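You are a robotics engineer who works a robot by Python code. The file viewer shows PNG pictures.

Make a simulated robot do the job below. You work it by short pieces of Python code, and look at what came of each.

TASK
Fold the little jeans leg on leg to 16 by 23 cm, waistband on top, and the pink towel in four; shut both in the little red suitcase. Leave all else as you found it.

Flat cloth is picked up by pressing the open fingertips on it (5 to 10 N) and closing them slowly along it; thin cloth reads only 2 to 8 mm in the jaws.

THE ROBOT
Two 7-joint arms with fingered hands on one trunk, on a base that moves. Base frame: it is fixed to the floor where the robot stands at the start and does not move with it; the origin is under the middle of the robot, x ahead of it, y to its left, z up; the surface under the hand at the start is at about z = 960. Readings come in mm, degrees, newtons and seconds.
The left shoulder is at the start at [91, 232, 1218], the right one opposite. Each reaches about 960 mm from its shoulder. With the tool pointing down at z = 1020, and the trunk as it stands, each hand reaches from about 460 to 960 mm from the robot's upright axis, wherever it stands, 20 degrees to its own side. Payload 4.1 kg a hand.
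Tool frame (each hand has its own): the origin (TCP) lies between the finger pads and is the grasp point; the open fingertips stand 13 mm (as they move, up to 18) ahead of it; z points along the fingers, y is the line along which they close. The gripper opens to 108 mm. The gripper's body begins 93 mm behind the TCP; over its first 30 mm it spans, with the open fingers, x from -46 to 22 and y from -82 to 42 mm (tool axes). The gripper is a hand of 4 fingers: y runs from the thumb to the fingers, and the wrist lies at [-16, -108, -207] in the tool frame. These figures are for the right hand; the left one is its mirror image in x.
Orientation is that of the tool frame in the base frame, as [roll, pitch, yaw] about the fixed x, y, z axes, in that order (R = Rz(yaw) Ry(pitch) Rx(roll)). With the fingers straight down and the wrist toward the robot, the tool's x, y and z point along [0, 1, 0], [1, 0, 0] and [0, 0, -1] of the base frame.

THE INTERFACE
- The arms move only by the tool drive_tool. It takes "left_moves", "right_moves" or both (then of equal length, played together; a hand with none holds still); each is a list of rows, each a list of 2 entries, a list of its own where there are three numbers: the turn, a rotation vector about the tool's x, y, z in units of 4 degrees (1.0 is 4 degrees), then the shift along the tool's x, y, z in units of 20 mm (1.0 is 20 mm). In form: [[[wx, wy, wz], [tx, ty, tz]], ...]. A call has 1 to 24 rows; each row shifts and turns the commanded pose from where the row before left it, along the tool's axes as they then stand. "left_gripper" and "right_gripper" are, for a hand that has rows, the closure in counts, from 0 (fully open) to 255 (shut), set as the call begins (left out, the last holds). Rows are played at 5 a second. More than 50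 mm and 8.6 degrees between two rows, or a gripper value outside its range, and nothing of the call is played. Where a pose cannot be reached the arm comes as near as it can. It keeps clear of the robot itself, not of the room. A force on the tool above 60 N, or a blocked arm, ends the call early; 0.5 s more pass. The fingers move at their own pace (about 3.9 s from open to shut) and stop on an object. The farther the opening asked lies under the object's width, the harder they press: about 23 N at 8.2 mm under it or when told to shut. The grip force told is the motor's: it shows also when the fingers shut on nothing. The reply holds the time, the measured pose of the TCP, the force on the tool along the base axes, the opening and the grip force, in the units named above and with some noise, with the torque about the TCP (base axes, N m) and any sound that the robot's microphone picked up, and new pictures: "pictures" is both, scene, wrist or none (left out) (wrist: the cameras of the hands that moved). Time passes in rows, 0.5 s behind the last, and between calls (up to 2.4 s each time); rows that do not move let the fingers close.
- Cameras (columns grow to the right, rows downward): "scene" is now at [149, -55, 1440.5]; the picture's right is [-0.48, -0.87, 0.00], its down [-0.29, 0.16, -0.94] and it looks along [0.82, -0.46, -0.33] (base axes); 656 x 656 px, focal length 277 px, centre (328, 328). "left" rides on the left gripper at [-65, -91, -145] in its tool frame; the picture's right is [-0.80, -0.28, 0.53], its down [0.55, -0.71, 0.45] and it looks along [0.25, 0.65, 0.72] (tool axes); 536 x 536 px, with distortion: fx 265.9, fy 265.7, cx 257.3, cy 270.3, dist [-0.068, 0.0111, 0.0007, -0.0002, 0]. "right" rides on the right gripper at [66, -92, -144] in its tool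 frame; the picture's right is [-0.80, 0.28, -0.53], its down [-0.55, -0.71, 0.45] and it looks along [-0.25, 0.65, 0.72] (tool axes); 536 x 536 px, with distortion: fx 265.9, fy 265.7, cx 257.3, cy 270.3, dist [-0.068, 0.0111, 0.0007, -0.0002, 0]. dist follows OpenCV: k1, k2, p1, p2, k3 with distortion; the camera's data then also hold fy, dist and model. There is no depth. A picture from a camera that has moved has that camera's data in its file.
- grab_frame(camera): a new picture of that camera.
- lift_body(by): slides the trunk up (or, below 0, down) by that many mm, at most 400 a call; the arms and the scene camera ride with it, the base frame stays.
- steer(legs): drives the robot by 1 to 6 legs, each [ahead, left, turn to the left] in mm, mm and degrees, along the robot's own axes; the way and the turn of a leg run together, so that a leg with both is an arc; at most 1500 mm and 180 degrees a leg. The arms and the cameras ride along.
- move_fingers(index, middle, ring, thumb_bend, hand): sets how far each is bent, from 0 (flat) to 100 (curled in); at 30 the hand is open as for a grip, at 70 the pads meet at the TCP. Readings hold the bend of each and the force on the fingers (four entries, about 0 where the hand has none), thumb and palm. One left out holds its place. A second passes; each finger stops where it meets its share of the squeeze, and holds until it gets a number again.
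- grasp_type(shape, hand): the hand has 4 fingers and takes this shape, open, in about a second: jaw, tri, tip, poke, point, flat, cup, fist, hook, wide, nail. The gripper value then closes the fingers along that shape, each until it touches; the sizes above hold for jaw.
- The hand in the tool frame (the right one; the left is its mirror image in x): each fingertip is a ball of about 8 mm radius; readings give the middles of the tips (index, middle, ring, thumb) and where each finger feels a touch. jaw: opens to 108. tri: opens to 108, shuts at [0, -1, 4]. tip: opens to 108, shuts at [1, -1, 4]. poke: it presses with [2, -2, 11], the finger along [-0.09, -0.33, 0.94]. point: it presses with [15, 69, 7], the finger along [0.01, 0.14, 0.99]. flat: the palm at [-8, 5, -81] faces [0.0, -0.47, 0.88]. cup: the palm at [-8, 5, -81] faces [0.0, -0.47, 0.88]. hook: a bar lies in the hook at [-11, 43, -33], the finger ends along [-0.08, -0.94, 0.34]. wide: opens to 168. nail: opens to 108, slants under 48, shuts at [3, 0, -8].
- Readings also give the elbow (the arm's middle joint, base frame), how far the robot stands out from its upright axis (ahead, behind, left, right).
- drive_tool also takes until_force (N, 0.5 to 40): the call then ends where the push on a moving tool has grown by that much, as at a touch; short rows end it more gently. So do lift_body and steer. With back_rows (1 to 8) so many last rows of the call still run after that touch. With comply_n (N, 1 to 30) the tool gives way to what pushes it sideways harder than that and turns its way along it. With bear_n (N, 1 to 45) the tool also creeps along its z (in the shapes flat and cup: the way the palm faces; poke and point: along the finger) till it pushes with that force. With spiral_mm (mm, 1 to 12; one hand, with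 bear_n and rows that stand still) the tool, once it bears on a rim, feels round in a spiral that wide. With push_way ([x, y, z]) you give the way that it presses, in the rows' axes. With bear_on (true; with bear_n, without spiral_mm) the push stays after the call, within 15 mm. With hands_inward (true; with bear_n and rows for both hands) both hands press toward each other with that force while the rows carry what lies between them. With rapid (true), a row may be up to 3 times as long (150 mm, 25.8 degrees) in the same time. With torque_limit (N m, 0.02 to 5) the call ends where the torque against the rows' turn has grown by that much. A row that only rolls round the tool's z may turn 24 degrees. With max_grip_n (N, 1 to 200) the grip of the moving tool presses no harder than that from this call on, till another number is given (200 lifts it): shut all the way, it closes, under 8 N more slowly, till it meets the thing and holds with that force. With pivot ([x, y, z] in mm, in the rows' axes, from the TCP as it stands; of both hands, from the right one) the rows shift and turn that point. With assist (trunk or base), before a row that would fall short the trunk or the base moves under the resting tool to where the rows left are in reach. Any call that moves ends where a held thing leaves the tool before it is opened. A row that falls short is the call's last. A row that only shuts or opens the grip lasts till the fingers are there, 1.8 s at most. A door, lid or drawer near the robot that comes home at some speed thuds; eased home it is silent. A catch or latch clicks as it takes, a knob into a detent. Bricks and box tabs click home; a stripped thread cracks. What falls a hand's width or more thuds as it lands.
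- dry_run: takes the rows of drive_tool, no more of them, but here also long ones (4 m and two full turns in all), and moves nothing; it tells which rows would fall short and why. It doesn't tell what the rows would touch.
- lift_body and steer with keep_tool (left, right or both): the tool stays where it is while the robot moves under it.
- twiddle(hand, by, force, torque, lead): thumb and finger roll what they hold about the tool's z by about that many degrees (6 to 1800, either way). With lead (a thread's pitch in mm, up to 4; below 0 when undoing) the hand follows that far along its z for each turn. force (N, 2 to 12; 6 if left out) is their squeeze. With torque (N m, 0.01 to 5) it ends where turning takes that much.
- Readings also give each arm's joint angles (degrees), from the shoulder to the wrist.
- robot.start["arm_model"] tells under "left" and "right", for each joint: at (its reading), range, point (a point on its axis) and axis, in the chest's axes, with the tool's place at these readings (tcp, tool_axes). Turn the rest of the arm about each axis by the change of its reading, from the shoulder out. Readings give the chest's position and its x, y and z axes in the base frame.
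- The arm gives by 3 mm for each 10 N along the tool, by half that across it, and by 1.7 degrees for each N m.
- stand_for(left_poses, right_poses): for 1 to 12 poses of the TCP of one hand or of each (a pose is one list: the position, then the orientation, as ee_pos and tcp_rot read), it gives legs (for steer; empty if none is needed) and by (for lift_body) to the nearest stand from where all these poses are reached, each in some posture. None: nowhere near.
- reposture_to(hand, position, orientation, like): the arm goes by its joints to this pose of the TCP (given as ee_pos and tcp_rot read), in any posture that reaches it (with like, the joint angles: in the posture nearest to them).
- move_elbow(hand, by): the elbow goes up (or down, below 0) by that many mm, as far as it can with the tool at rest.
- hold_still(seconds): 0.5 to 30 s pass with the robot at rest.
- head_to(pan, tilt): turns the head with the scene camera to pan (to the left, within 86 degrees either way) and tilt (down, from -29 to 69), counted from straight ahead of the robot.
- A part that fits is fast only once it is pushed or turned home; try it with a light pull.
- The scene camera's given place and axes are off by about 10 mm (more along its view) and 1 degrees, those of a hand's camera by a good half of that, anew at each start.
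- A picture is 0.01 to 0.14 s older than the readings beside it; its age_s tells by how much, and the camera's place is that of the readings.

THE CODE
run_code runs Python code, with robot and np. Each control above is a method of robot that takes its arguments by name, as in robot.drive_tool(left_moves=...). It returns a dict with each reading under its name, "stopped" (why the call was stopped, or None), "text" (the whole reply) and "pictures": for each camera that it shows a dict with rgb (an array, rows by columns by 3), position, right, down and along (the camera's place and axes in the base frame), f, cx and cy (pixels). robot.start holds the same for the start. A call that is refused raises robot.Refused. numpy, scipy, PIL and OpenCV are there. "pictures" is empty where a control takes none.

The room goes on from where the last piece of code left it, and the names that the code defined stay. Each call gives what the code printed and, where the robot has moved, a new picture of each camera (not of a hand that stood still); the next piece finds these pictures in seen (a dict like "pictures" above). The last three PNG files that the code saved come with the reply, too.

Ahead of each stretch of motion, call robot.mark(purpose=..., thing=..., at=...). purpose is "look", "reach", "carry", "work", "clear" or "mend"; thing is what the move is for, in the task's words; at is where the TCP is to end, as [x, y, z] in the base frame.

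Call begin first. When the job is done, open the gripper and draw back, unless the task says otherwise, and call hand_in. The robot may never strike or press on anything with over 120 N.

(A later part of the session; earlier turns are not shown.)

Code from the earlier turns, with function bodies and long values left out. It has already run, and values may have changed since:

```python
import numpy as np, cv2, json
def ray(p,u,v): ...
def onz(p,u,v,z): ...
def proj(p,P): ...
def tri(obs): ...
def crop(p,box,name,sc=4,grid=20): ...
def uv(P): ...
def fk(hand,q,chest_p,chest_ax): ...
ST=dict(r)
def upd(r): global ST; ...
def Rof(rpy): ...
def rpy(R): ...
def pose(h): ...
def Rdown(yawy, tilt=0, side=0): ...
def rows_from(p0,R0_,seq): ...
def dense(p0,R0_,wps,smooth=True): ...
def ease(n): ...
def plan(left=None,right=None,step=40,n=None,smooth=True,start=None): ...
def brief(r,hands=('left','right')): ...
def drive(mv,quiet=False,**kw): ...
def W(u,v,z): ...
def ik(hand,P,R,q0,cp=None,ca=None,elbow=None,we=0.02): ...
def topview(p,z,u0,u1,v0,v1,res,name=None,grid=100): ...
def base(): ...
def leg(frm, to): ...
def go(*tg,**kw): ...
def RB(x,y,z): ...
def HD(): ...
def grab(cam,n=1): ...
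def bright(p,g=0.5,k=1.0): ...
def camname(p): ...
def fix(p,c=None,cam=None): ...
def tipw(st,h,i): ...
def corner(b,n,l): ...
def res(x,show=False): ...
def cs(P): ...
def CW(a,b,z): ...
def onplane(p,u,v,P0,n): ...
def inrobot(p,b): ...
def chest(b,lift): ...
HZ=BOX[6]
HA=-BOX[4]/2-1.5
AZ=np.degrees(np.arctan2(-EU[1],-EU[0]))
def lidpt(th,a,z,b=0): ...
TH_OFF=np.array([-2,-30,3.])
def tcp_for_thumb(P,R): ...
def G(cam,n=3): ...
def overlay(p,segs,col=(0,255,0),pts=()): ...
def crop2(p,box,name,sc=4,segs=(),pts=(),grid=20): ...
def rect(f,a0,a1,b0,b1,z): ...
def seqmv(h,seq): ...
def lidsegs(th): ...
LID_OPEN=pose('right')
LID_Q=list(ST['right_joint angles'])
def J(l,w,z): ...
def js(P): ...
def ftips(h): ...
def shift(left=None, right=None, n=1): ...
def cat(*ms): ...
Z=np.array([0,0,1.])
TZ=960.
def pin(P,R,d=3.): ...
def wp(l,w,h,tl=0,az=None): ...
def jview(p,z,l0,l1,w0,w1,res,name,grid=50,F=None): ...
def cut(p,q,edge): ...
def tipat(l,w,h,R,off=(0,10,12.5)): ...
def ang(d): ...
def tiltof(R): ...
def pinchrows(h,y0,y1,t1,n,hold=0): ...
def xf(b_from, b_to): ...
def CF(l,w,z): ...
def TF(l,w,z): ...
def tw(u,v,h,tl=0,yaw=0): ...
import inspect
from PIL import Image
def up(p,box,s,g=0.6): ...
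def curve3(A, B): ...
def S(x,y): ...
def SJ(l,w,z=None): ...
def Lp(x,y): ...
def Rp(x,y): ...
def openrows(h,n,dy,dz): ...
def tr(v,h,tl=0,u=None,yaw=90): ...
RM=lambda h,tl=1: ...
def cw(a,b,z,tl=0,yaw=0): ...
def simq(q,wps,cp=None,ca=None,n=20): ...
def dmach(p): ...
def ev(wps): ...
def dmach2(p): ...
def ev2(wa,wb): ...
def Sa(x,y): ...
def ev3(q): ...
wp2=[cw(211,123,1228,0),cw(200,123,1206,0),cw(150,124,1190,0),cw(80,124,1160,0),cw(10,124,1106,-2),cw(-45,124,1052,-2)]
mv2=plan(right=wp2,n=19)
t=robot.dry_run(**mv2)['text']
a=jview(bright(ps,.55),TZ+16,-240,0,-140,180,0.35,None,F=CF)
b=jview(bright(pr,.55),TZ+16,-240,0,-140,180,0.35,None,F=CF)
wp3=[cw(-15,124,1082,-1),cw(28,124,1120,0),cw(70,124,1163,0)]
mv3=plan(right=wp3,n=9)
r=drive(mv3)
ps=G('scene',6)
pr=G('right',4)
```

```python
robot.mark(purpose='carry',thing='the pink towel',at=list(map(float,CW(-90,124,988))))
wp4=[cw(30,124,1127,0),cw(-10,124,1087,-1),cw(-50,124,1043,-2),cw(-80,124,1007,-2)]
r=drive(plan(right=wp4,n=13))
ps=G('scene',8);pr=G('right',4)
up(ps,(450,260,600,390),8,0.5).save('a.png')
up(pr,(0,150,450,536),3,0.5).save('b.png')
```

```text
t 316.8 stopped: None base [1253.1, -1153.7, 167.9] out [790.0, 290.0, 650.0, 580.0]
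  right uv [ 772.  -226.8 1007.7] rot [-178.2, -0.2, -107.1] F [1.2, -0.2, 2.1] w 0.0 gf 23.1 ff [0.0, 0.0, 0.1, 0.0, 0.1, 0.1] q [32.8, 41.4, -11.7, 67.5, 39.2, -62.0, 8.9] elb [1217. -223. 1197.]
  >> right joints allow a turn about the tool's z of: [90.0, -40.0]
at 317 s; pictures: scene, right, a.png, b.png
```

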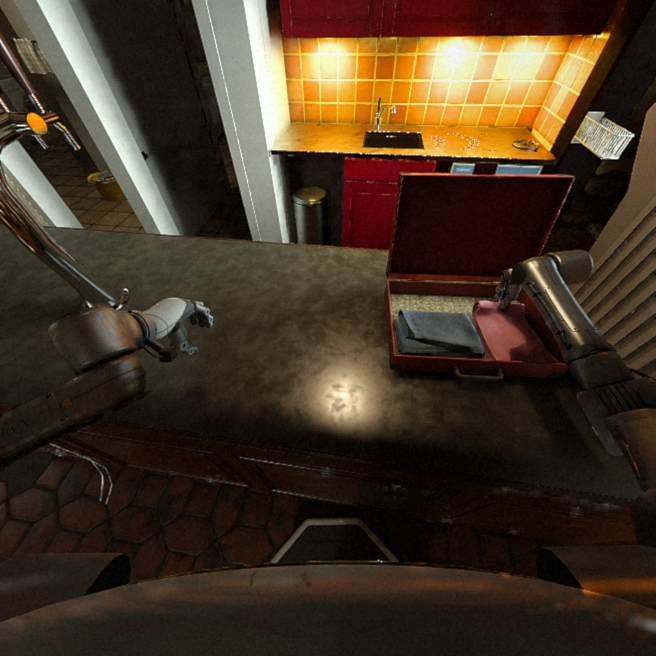

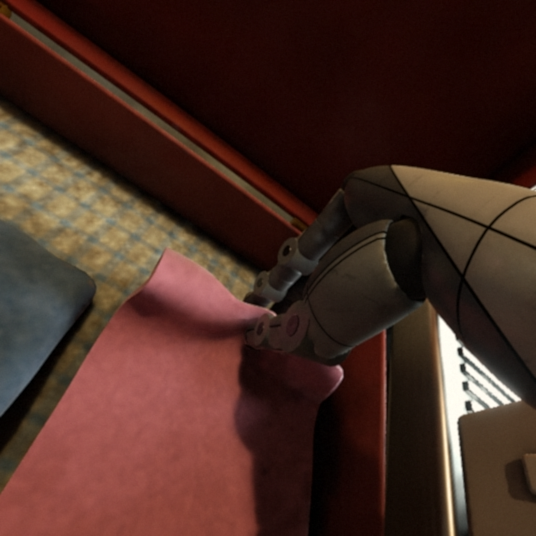

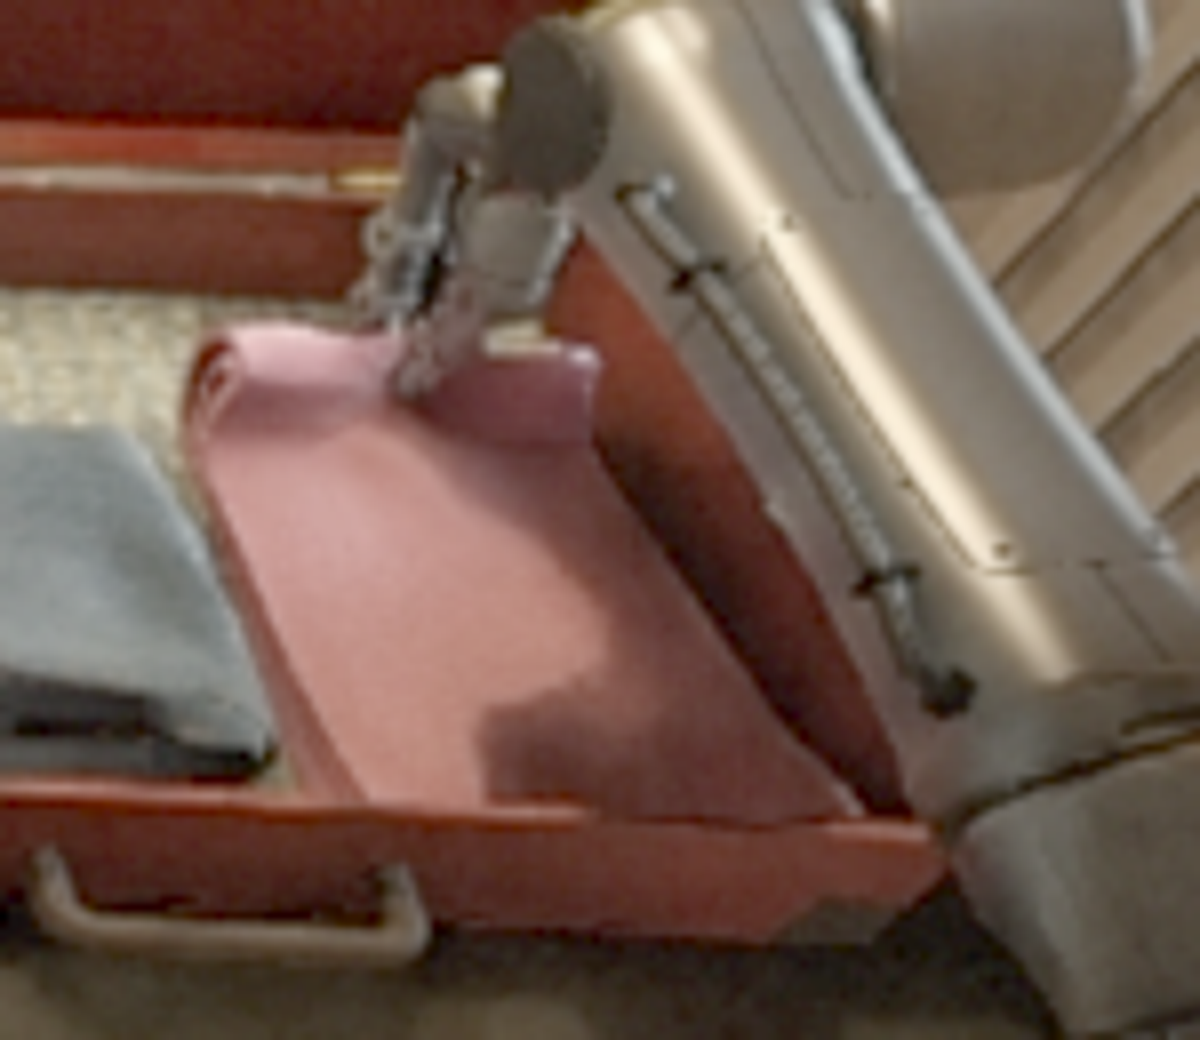

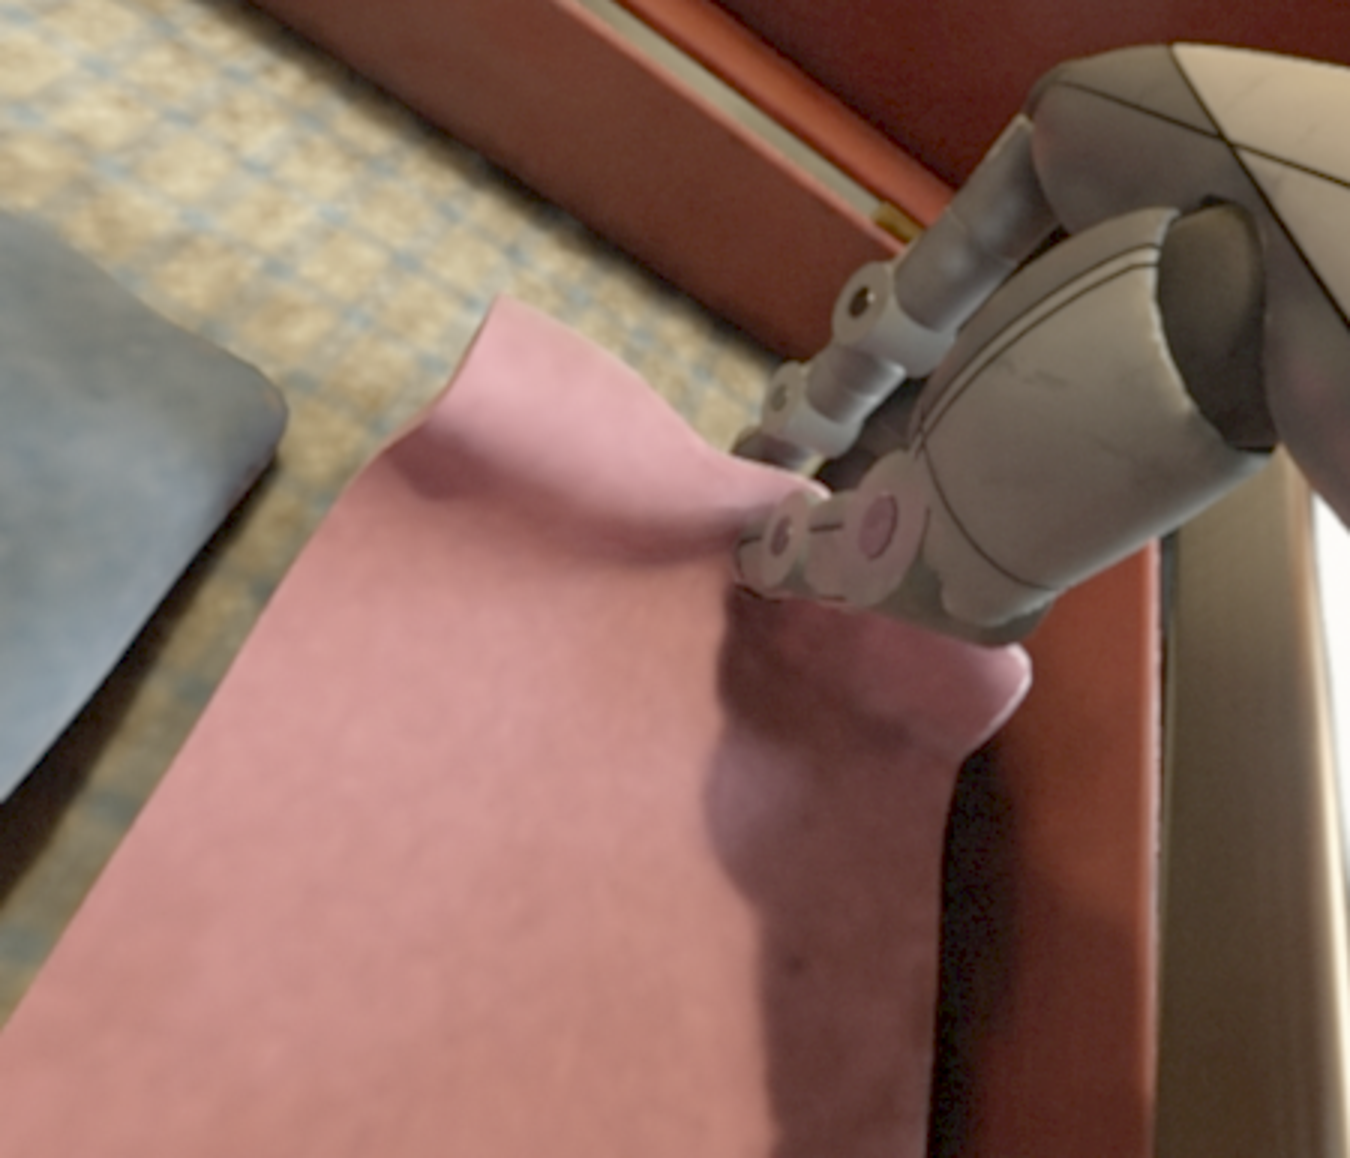

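```python
r=drive(plan(right=[cw(-93,124,995,-2)],n=3))
robot.mark(purpose='clear',thing='the pink towel',at=list(map(float,CW(-40,100,1170))))
p,R=pose('right')
seq=[(CW(-93+1.4*k,124,995+1.0*k),R) for k in range(1,6)]
m=plan(right=[cw(-85,124,1040,-1),cw(-60,118,1105,0),cw(5,95,1190,0)],n=9,start={'right':seq[-1]})
r=drive({'right_moves':rows_from(p,R,seq)+m['right_moves']},right_gripper=185)
ps=G('scene',8);pr=G('right',4)
a=jview(bright(ps,.55),TZ+16,-240,0,-170,180,0.35,None,F=CF)
b=jview(bright(pr,.55),TZ+16,-240,0,-170,180,0.35,None,F=CF)
Image.fromarray(np.hstack([a,b])).save('a.png')
up(ps,(380,250,600,400),6,0.5).save('b.png')
```

```text
t 317.9 stopped: None base [1253.1, -1153.7, 167.9] out [800.0, 290.0, 650.0, 580.0]
  right uv [ 759.4 -227.8  995.4] rot [-178.1, 0.2, -107.0] F [2.7, 0.2, 2.5] w 0.0 gf 23.1 ff [0.1, 0.0, 0.1, 0.0, 0.0, 0.0] q [35.4, 40.1, -13.0, 61.7, 39.2, -59.3, 7.0] elb [1204. -235. 1201.]
  >> right joints allow a turn about the tool's z of: [80.0, -30.0]
t 321.4 stopped: None base [1253.1, -1153.7, 167.9] out [720.0, 290.0, 650.0, 600.0]
  right uv [ 857.4 -249.6 1190.2] rot [-179.9, -0.1, -107.2] F [-0.1, 0.3, -0.1] w 27.8 gf 0.0 ff [0.0, 0.1, 0.0, 0.1, 0.0, 0.0] q [27.0, 51.0, -1.5, 103.5, 43.5, -88.2, 23.0] elb [1254. -161. 1223.]
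  >> right joints allow a turn about the tool's z of: [60.0, -120.0]
at 321 s; pictures: scene, right, a.png, b.png
```

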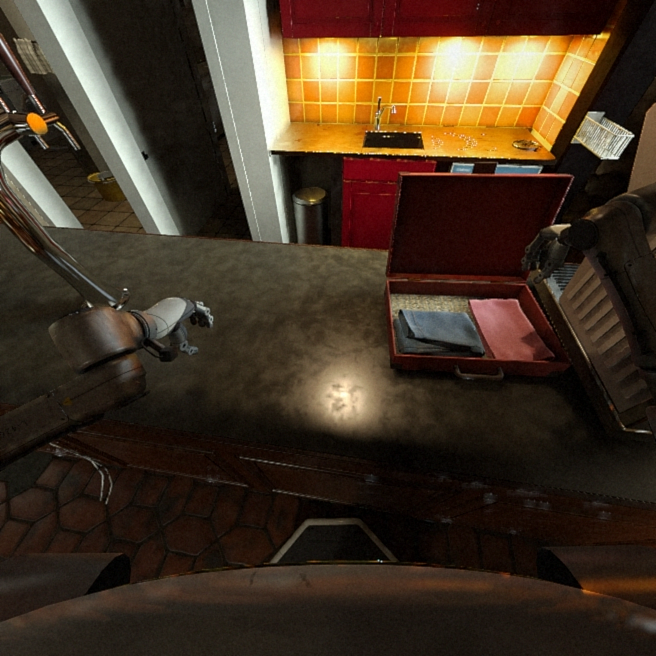

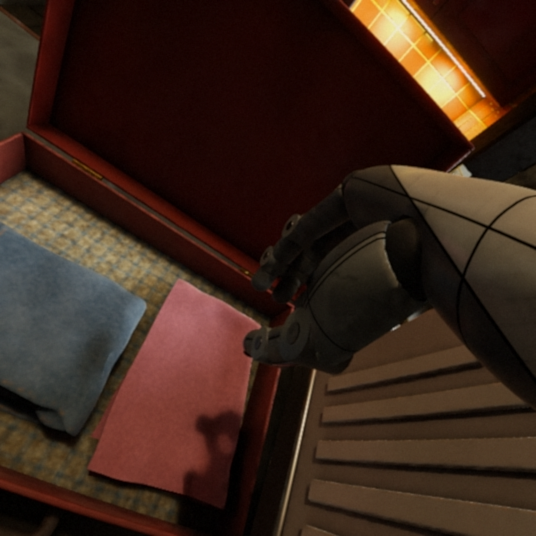

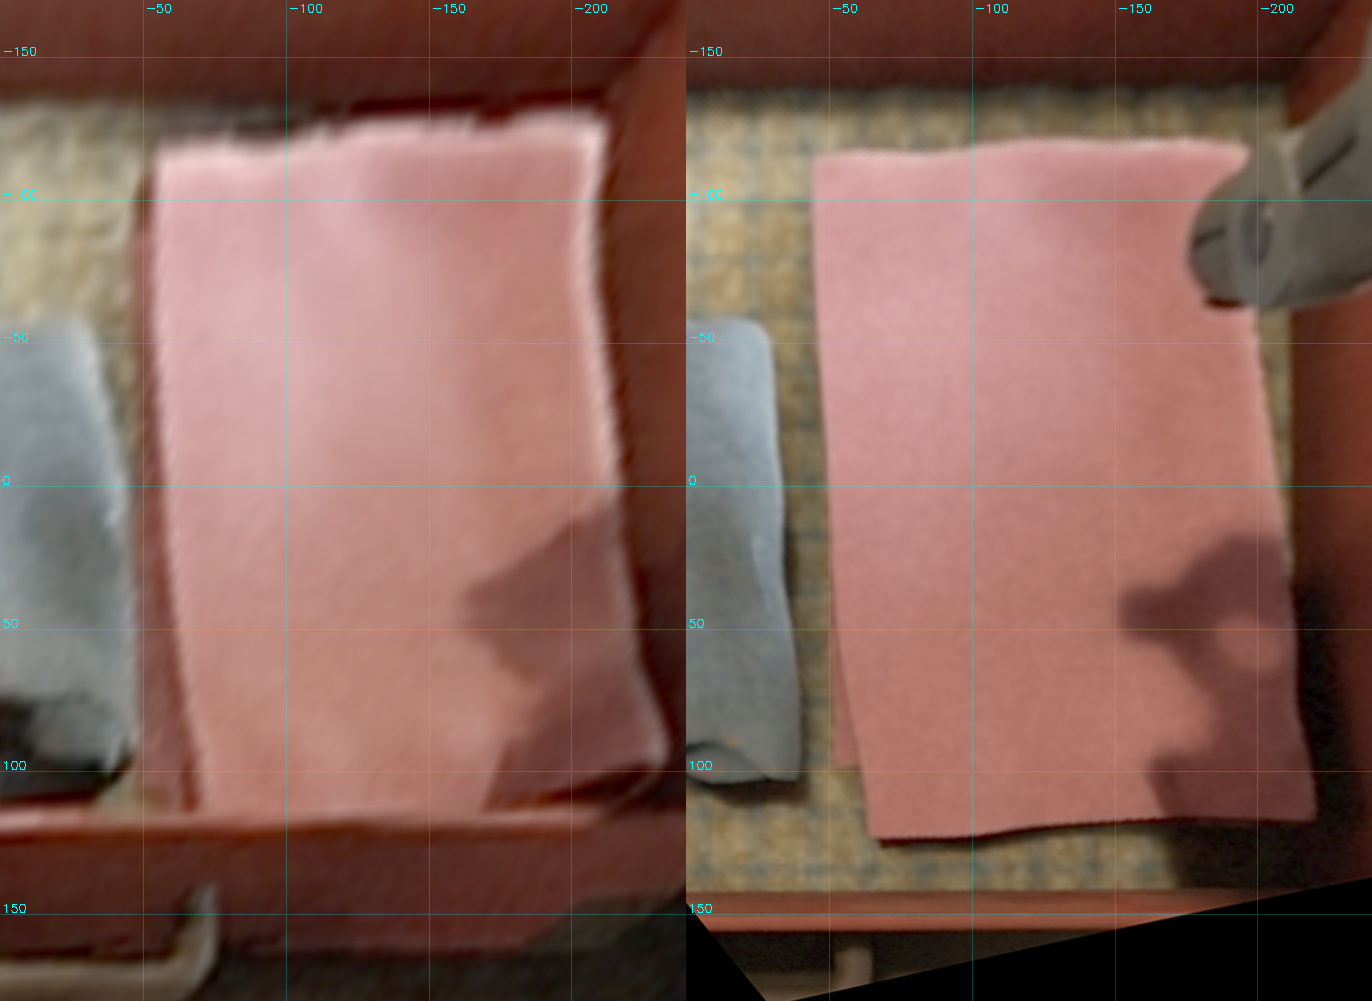

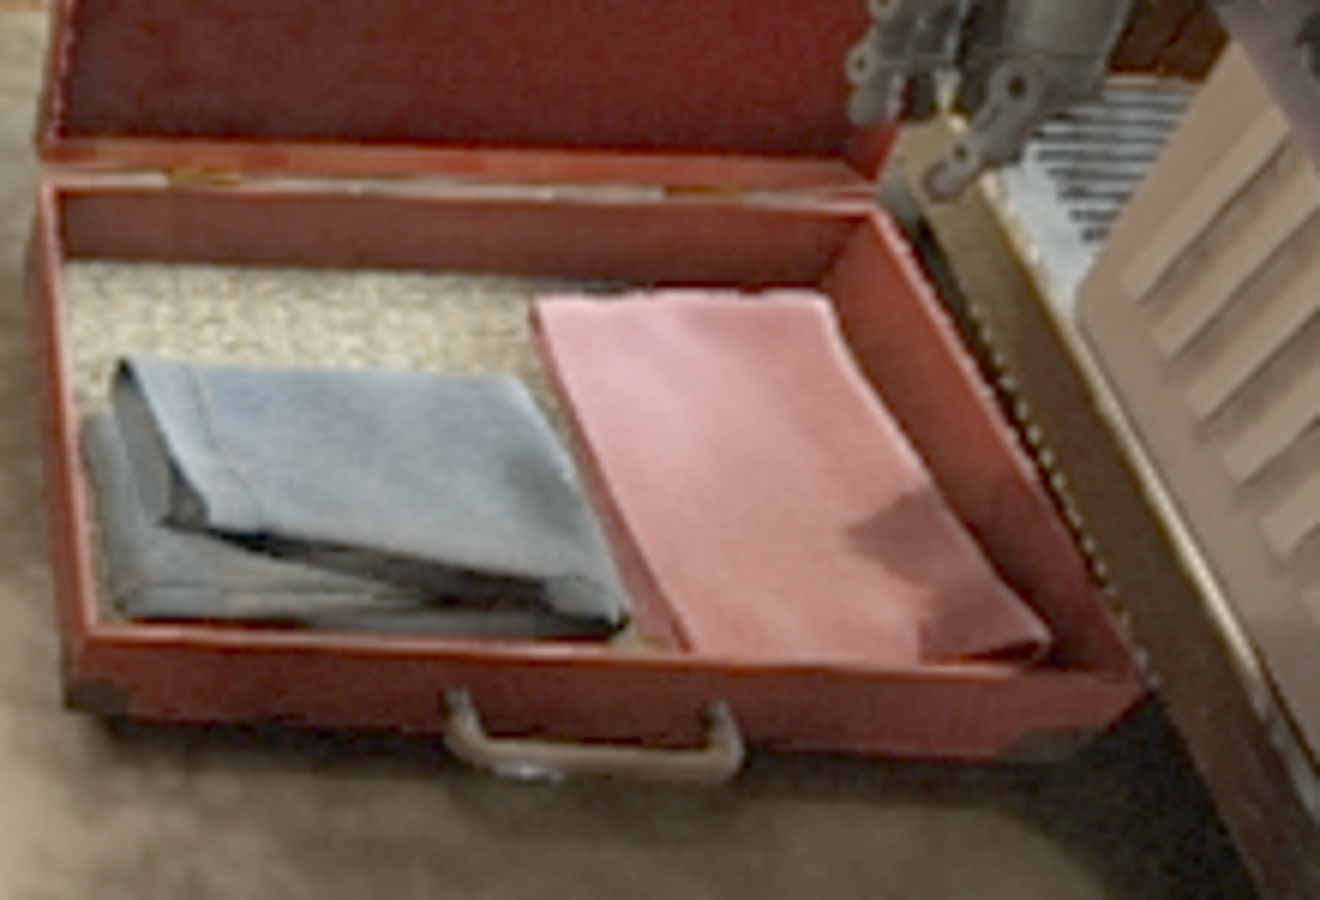

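```python
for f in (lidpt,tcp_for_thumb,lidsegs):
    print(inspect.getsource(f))
print(LID_OPEN, LID_Q)
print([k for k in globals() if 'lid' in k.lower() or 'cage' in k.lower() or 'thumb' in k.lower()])
def ovl(p,th,name,box,s):
    I=np.array(up(p,box,s,0.5)).copy()
    for A,B in lidsegs(th):
        pts=np.linspace(A,B,20);q=proj(p,pts)
        c=(pts-p['position'])@p['along']
        for (x,y),cc in zip(q,c):
            if cc>30: cv2.circle(I,(int((x-box[0]+.5)*s),int((y-box[1]+.5)*s)),1,(0,255,255),-1)
    Image.fromarray(I).save(name)
ovl(ps,105,'a.png',(370,150,600,390),5)
ovl(pr,105,'b.png',(0,0,536,536),2)
```

```text
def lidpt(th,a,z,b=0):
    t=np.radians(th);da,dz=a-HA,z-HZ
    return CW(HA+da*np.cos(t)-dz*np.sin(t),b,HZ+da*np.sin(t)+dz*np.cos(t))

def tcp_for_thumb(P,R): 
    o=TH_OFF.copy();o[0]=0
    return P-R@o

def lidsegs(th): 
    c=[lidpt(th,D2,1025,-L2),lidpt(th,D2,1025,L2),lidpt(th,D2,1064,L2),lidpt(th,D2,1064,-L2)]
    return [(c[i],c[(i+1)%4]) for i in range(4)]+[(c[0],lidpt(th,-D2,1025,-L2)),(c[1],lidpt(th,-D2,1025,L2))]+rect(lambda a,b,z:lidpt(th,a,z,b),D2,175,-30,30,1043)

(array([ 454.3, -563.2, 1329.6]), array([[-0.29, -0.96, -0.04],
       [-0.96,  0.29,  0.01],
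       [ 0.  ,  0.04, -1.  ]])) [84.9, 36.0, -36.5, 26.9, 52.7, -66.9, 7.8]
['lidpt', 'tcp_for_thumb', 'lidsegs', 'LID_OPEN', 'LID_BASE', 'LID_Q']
at 321 s; pictures: a.png, b.png
```

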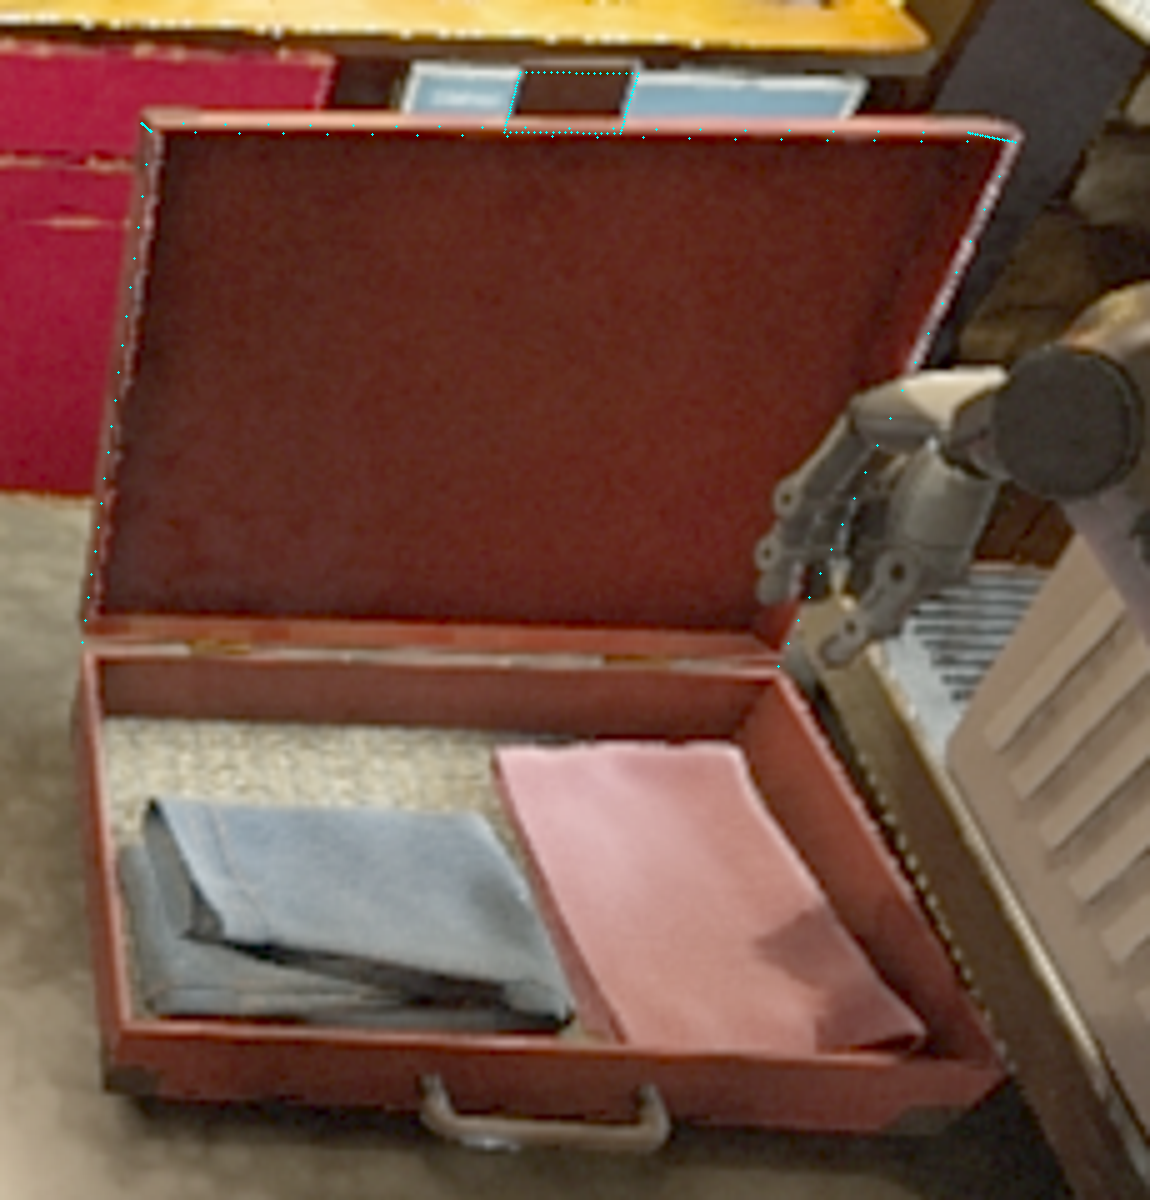

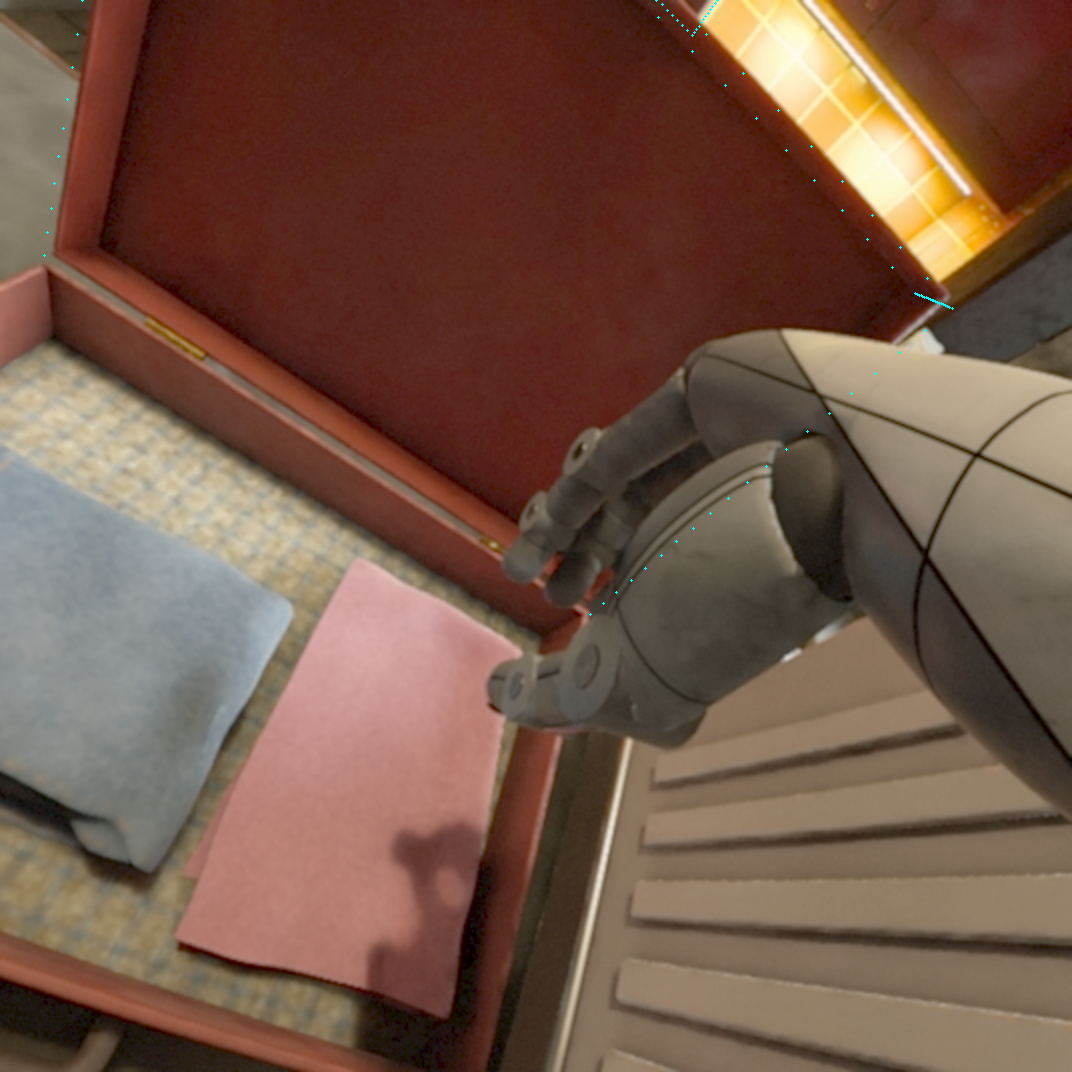

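```python
print(TH_OFF,HA,HZ,cs(LID_OPEN[0]))
Rt=Rdown(AZ,60)
def cagep(th):
    a=np.interp(th,[30,100],[166.5,171.5]);return (lidpt(th,a,1046,-8),Rdown(AZ,float(np.clip(90-th,2,60))))
def hookp(th,a=163.5,z=1035): return (tcp_for_thumb(lidpt(th,a,z,-8),Rt),Rt)
app=[cw(-50,55,1290,8),cw(-140,8,1360,14),cw(-222,-8,1370,14),cw(-236,-8,1352,9),cw(-237,-8,1332,3)]
arc=[cagep(t) for t in (100,90,80,70,60,50,40,30)]+[hookp(t) for t in (22,10,0)]+[hookp(0,163.5,1026),hookp(0,228,1024)]
print(robot.dry_run(right_moves=rows_from(*pose('right'),app+arc))['text'][:500])
o=simq(ST['right_joint angles'],app,n=8);o2=simq(o[-1][0],arc,n=16)
for q,e,pts in o+o2:
    print(round(e,1),q.round(0),'elb',uv(pts[3]).round(0),'wr',uv(pts[5]).round(0),'dm',round(min(dmach(pts[3]*(1-s)+pts[5]*s) for s in np.linspace(0,1,10))))
```

```text
[ -2. -30.   3.] -148.99224284897414 1025.1390427949405 [-237.45   -7.22 1329.6 ]
every row is in reach
right fingertips at the last pose, as now bent (base frame): [[872.0, -699.0, 1069.0], [878.0, -681.0, 1069.0], [886.0, -665.0, 1071.0], [897.0, -696.0, 1030.0]]
0.0 [ 32.  51.  -2. 103.  43. -89.  24.] elb [1231. -171. 1240.] wr [ 961. -244. 1437.] dm 124
0.0 [ 37.  51.  -4. 101.  42. -89.  25.] elb [1206. -184. 1257.] wr [ 948. -261. 1468.] dm 131
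0.0 [ 44.  50.  -6.  98.  40. -88.  25.] elb [1180. -201. 1277.] wr [ 929. -280. 1496.] dm 140
0.0 [ 50.  48.  -9.  92.  38. -87.  25.] elb [1152. -225. 1300.] wr [ 904. -302. 1522.] dm 157
0.0 [ 56.  45. -13.  84.  36. -82.  24.] elb [1129. -252. 1321.] wr [ 872. -321. 1535.] dm 182
0.0 [ 65.  42. -17.  68.  35. -76.  20.] elb [1104. -289. 1356.] wr [ 822. -335. 1543.] dm 219
0.0 [ 74.  39. -21.  50.  38. -70.  14.] elb [1084. -331. 1399.] wr [ 775. -343. 1544.] dm 261
0.0 [ 86.  34. -33.  22.  49. -65.   5.] elb [1074. -386. 1462.] wr [ 742. -345. 1533.] dm 275
0.0 [ 74.  42. -28.  52.  46. -78.  17.] elb [1088. -315. 1408.] wr [ 776. -342. 1545.] dm 245
0.0 [ 66.  46. -24.  70.  45. -84.  24.] elb [1108. -271. 1372.] wr [ 821. -340. 1545.] dm 201
0.0 [ 56.  50. -19.  87.  42. -85.  30.] elb [1138. -231. 1332.] wr [ 879. -336. 1530.] dm 161
0.0 [ 47.  51. -15. 102.  37. -83.  35.] elb [1171. -201. 1295.] wr [ 938. -332. 1507.] dm 137
0.0 [ 37.  52. -11. 113.  31. -80.  38.] elb [1209. -180. 1258.] wr [ 993. -329. 1476.] dm 135
0.0 [ 27.  50.  -8. 122.  23. -76.  40.] elb [1251. -169. 1219.] wr [1044. -325. 1439.] dm 152
0.0 [ 18.  47.  -5. 128.  13. -69.  41.] elb [1299. -169. 1177.] wr [1090. -323. 1396.] dm 180
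0.0 [  8.  41.  -4. 132.   3. -60.  40.] elb [1355. -182. 1135.] wr [1131. -320. 1348.] dm 213
0.0 [ -0.  34.  -3. 133.  -7. -48.  39.] elb [1416. -211. 1096.] wr [1166. -318. 1295.] dm 242
0.0 [ -8.  24.  -1. 131. -14. -32.  36.] elb [1477. -257. 1066.] wr [1195. -316. 1239.] dm 254
0.0 [-13.  17.   1. 128. -18. -20.  33.] elb [1520. -295. 1053.] wr [1215. -315. 1193.] dm 259
0.0 [-17.  13.   1. 124. -19. -13.  32.] elb [1548. -318. 1050.] wr [1229. -314. 1155.] dm 263
0.0 [-19.   9.   2. 120. -19.  -5.  30.] elb [1566. -340. 1049.] wr [1238. -313. 1117.] dm 266
0.0 [-20.   6.   3. 114. -19.   2.  27.] elb [1574. -359. 1048.] wr [1243. -313. 1078.] dm 267
0.0 [-21.   5.   3. 113. -19.   5.  26.] elb [1585. -366. 1049.] wr [1253. -312. 1062.] dm 271
0.0 [-29.   4.   2. 117. -19.   8.  26.] elb [1637. -372. 1067.] wr [1307. -309. 1061.] dm 297
at 321 s; pictures: scene
```

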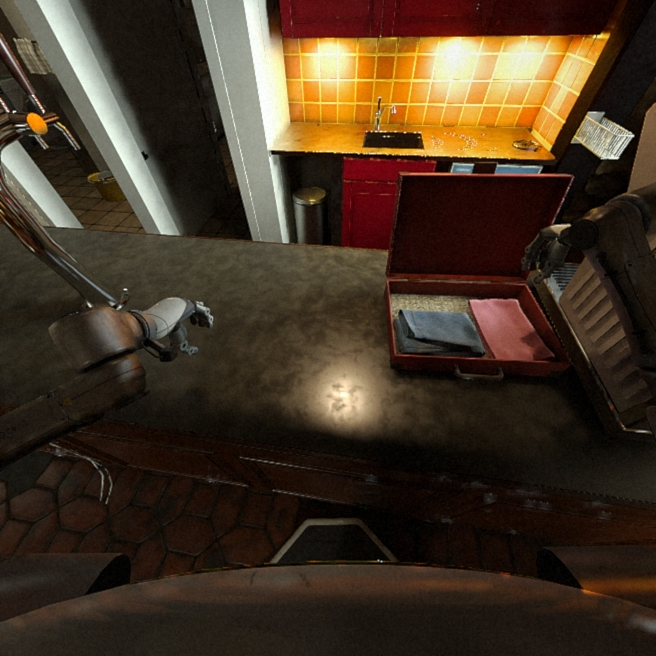

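```python
robot.mark(purpose='reach',thing='the lid of the little red suitcase',at=list(map(float,app[-1][0])))
app=[cw(-45,45,1275,7),cw(-135,2,1358,14),cw(-220,-8,1371,14),cw(-236,-8,1354,9),cw(-237,-8,1333,3)]
mv=plan(right=app,n=16)
t=robot.dry_run(**mv)['text'];print(t[:60])
if 'short' not in t:
    r=drive(mv,right_gripper=120)
    print(cs(pose('right')[0]),[cs(x).round(0) for x in ftips('right')])
    ps=G('scene',5);pr=G('right',4)
    up(ps,(430,120,560,220),9,0.5).save('a.png')
    up(pr,(100,170,400,450),4,0.5).save('b.png')
```

```text
every row is in reach
right fingertips at the last pose, as 
t 325.0 stopped: None base [1253.1, -1153.8, 167.9] out [980.0, 290.0, 660.0, 460.0]
  right uv [ 622.5 -369.4 1334.1] rot [177.0, 0.0, -106.6] F [0.5, -0.4, 1.1] w 53.7 gf 0.1 ff [0.0, 0.0, 0.0, 0.1, 0.1, 0.1] q [83.1, 34.5, -25.1, 28.0, 42.6, -68.7, 5.9] elb [1075. -376. 1448.]
  >> right joints allow a turn about the tool's z of: [30.0, 0.0]
[-238.51   -9.22 1334.1 ] [array([-275.,  -18., 1333.]), array([-274.,    1., 1332.]), array([-276.,   19., 1336.]), array([-202.,   -5., 1329.])]
at 325 s; pictures: scene, right, a.png, b.png
```

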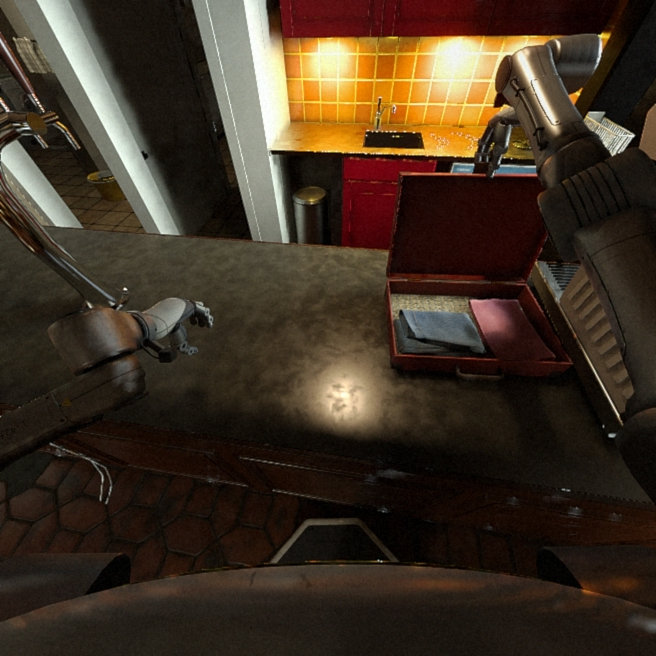

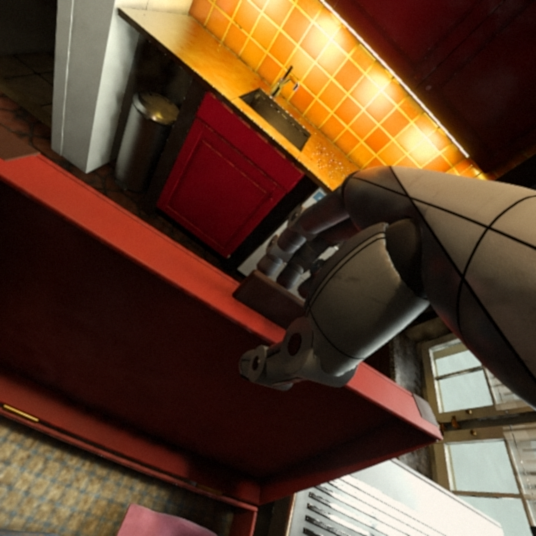

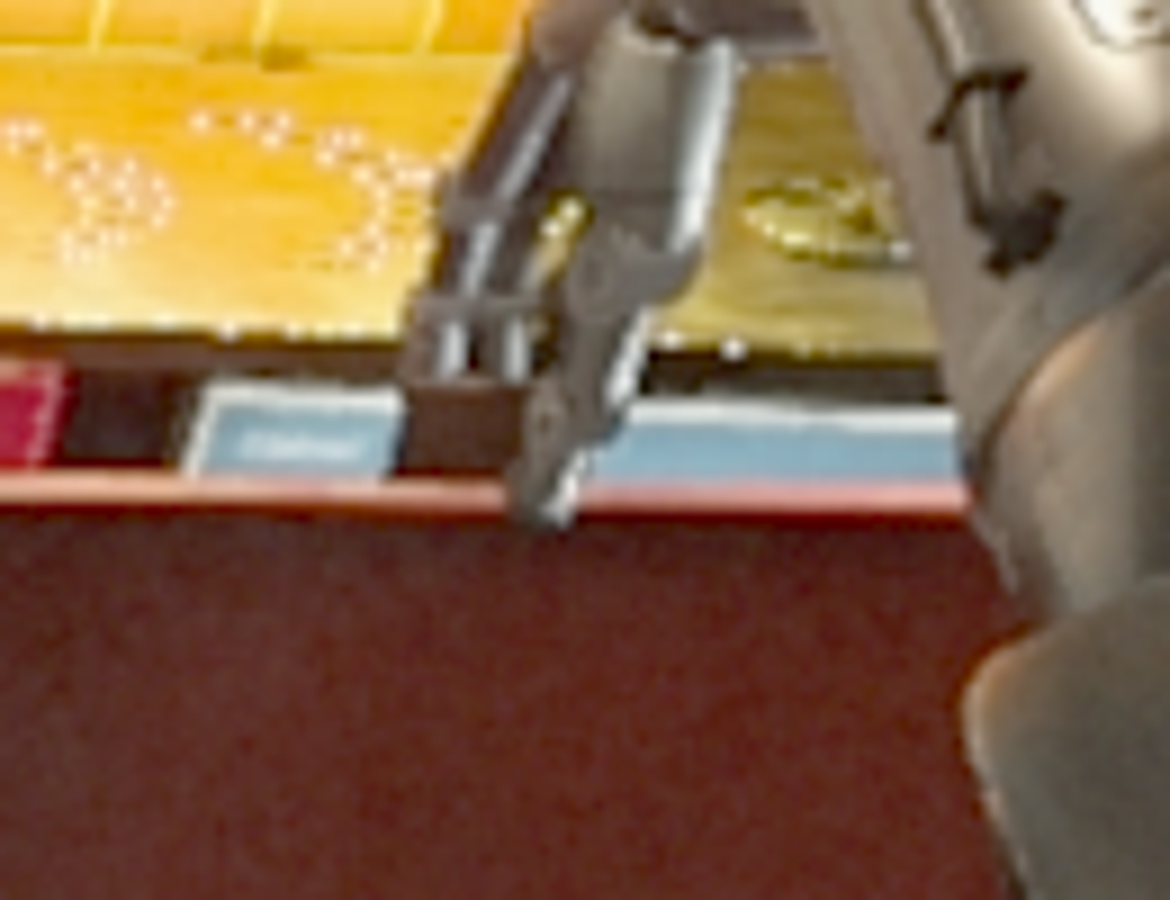

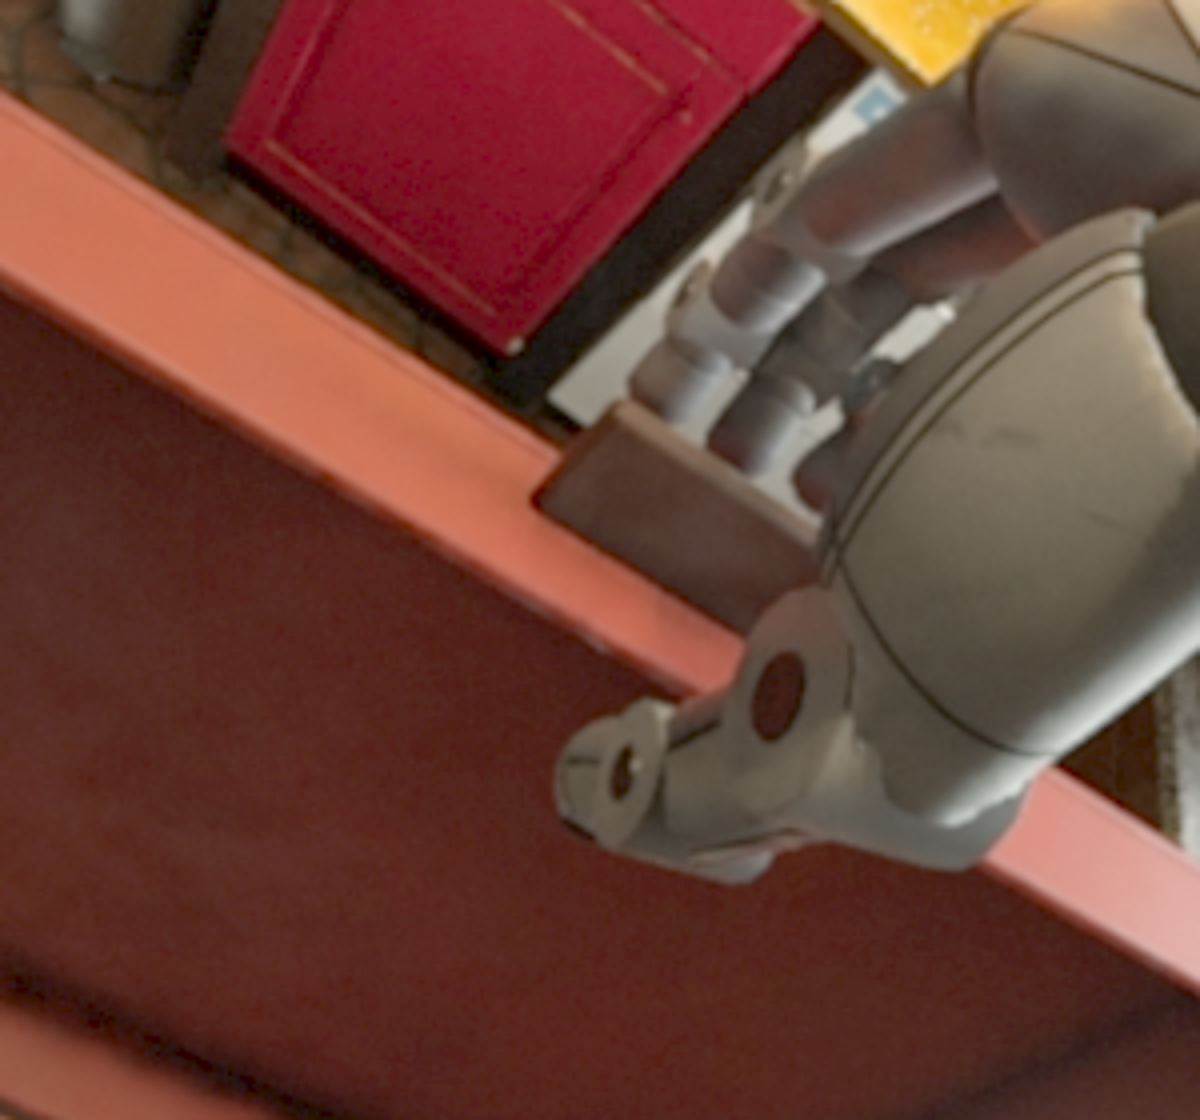

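```python
robot.mark(purpose='work',thing='the lid of the little red suitcase',at=list(map(float,hookp(0)[0])))
p,R=pose('right');P1,R1=cagep(100)
seq=[(p+(P1-p)*k/6-Z*1.5*np.sin(np.pi*k/6),R1) for k in range(1,7)]+[cagep(t) for t in (99,97.5,95,92,88.5,85,81,77,73,69,65.5,63)]
r=drive({'right_moves':rows_from(p,R,seq)},right_gripper=222)
print(cs(pose('right')[0]),cs(seq[-1][0]))
ps=G('scene',3);pr=G('right',3)
up(pr,(100,170,400,450),3,0.5).save('b.png')
```

```text
t 328.1 stopped: stopped in row 15 (right hand): the held thing left the tool; the commanded pose is now the measured one base [1253.1, -1153.7, 167.9] out [810.0, 290.0, 650.0, 540.0]
  right uv [ 772.1 -358.6 1338.2] rot [165.6, 0.0, -107.4] F [0.5, 0.4, 0.4] w 14.9 gf 0.1 ff [0.0, 0.0, 0.0, 0.0, 0.2, 0.0] q [48.0, 43.5, -7.7, 99.0, 32.1, -89.8, 27.6] elb [1154. -240. 1273.]
  >> right joints allow a turn about the tool's z of: [60.0, -120.0]
  >> stopped in row 15 (right hand): the held thing left the tool; the commanded pose is now the measured one
[ -88.48   -7.81 1338.2 ] [ -23.28   -8.   1317.82]
at 328 s; pictures: scene, right, b.png
```

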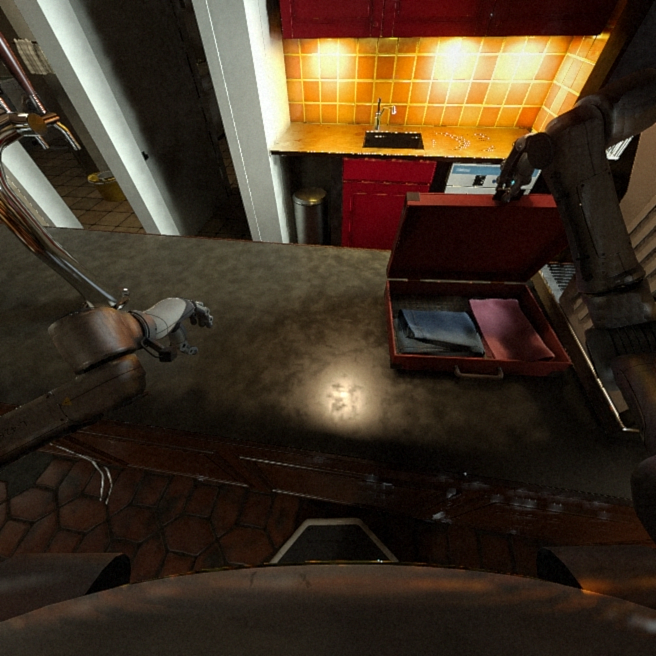

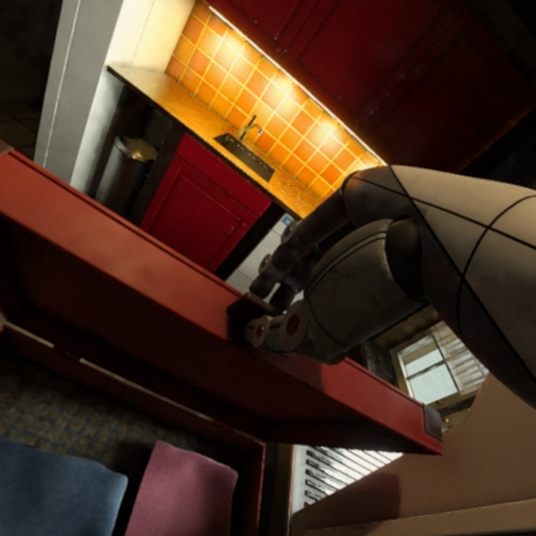

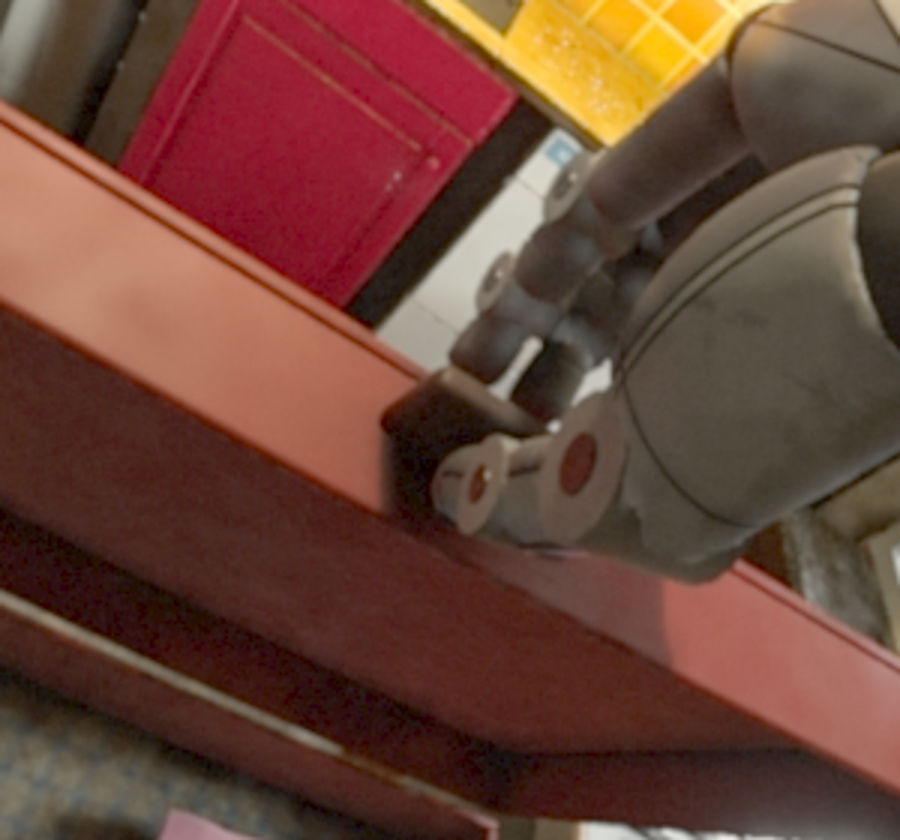

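```python
p,R=pose('right')
seq=[cagep(t) for t in (74,71.5,68,64,60,56,52,48,44,40,36.5,33.5,31,30)]
r=drive({'right_moves':rows_from(p,R,seq)})
print(cs(pose('right')[0]),cs(seq[-1][0]))
pr=G('right',3)
up(pr,(100,170,400,450),3,0.5).save('b.png')
```

```text
t 332.1 stopped: None base [1253.1, -1153.8, 167.9] out [590.0, 290.0, 660.0, 430.0]
  right uv [ 972.7 -345.8 1200.7] rot [120.0, 0.2, -107.2] F [2.6, -0.1, -0.1] w 14.3 gf 0.0 ff [0.0, 0.1, 0.0, 0.1, 1.1, 0.0] q [-10.2, 15.7, 2.1, 130.3, -10.4, -25.0, 25.0] elb [1501. -303. 1047.]
  >> right joints allow a turn about the tool's z of: [30.0, -100.0]
[ 112.46   -7.67 1200.7 ] [ 113.8    -8.   1200.95]
at 332 s; pictures: scene, right, b.png
```

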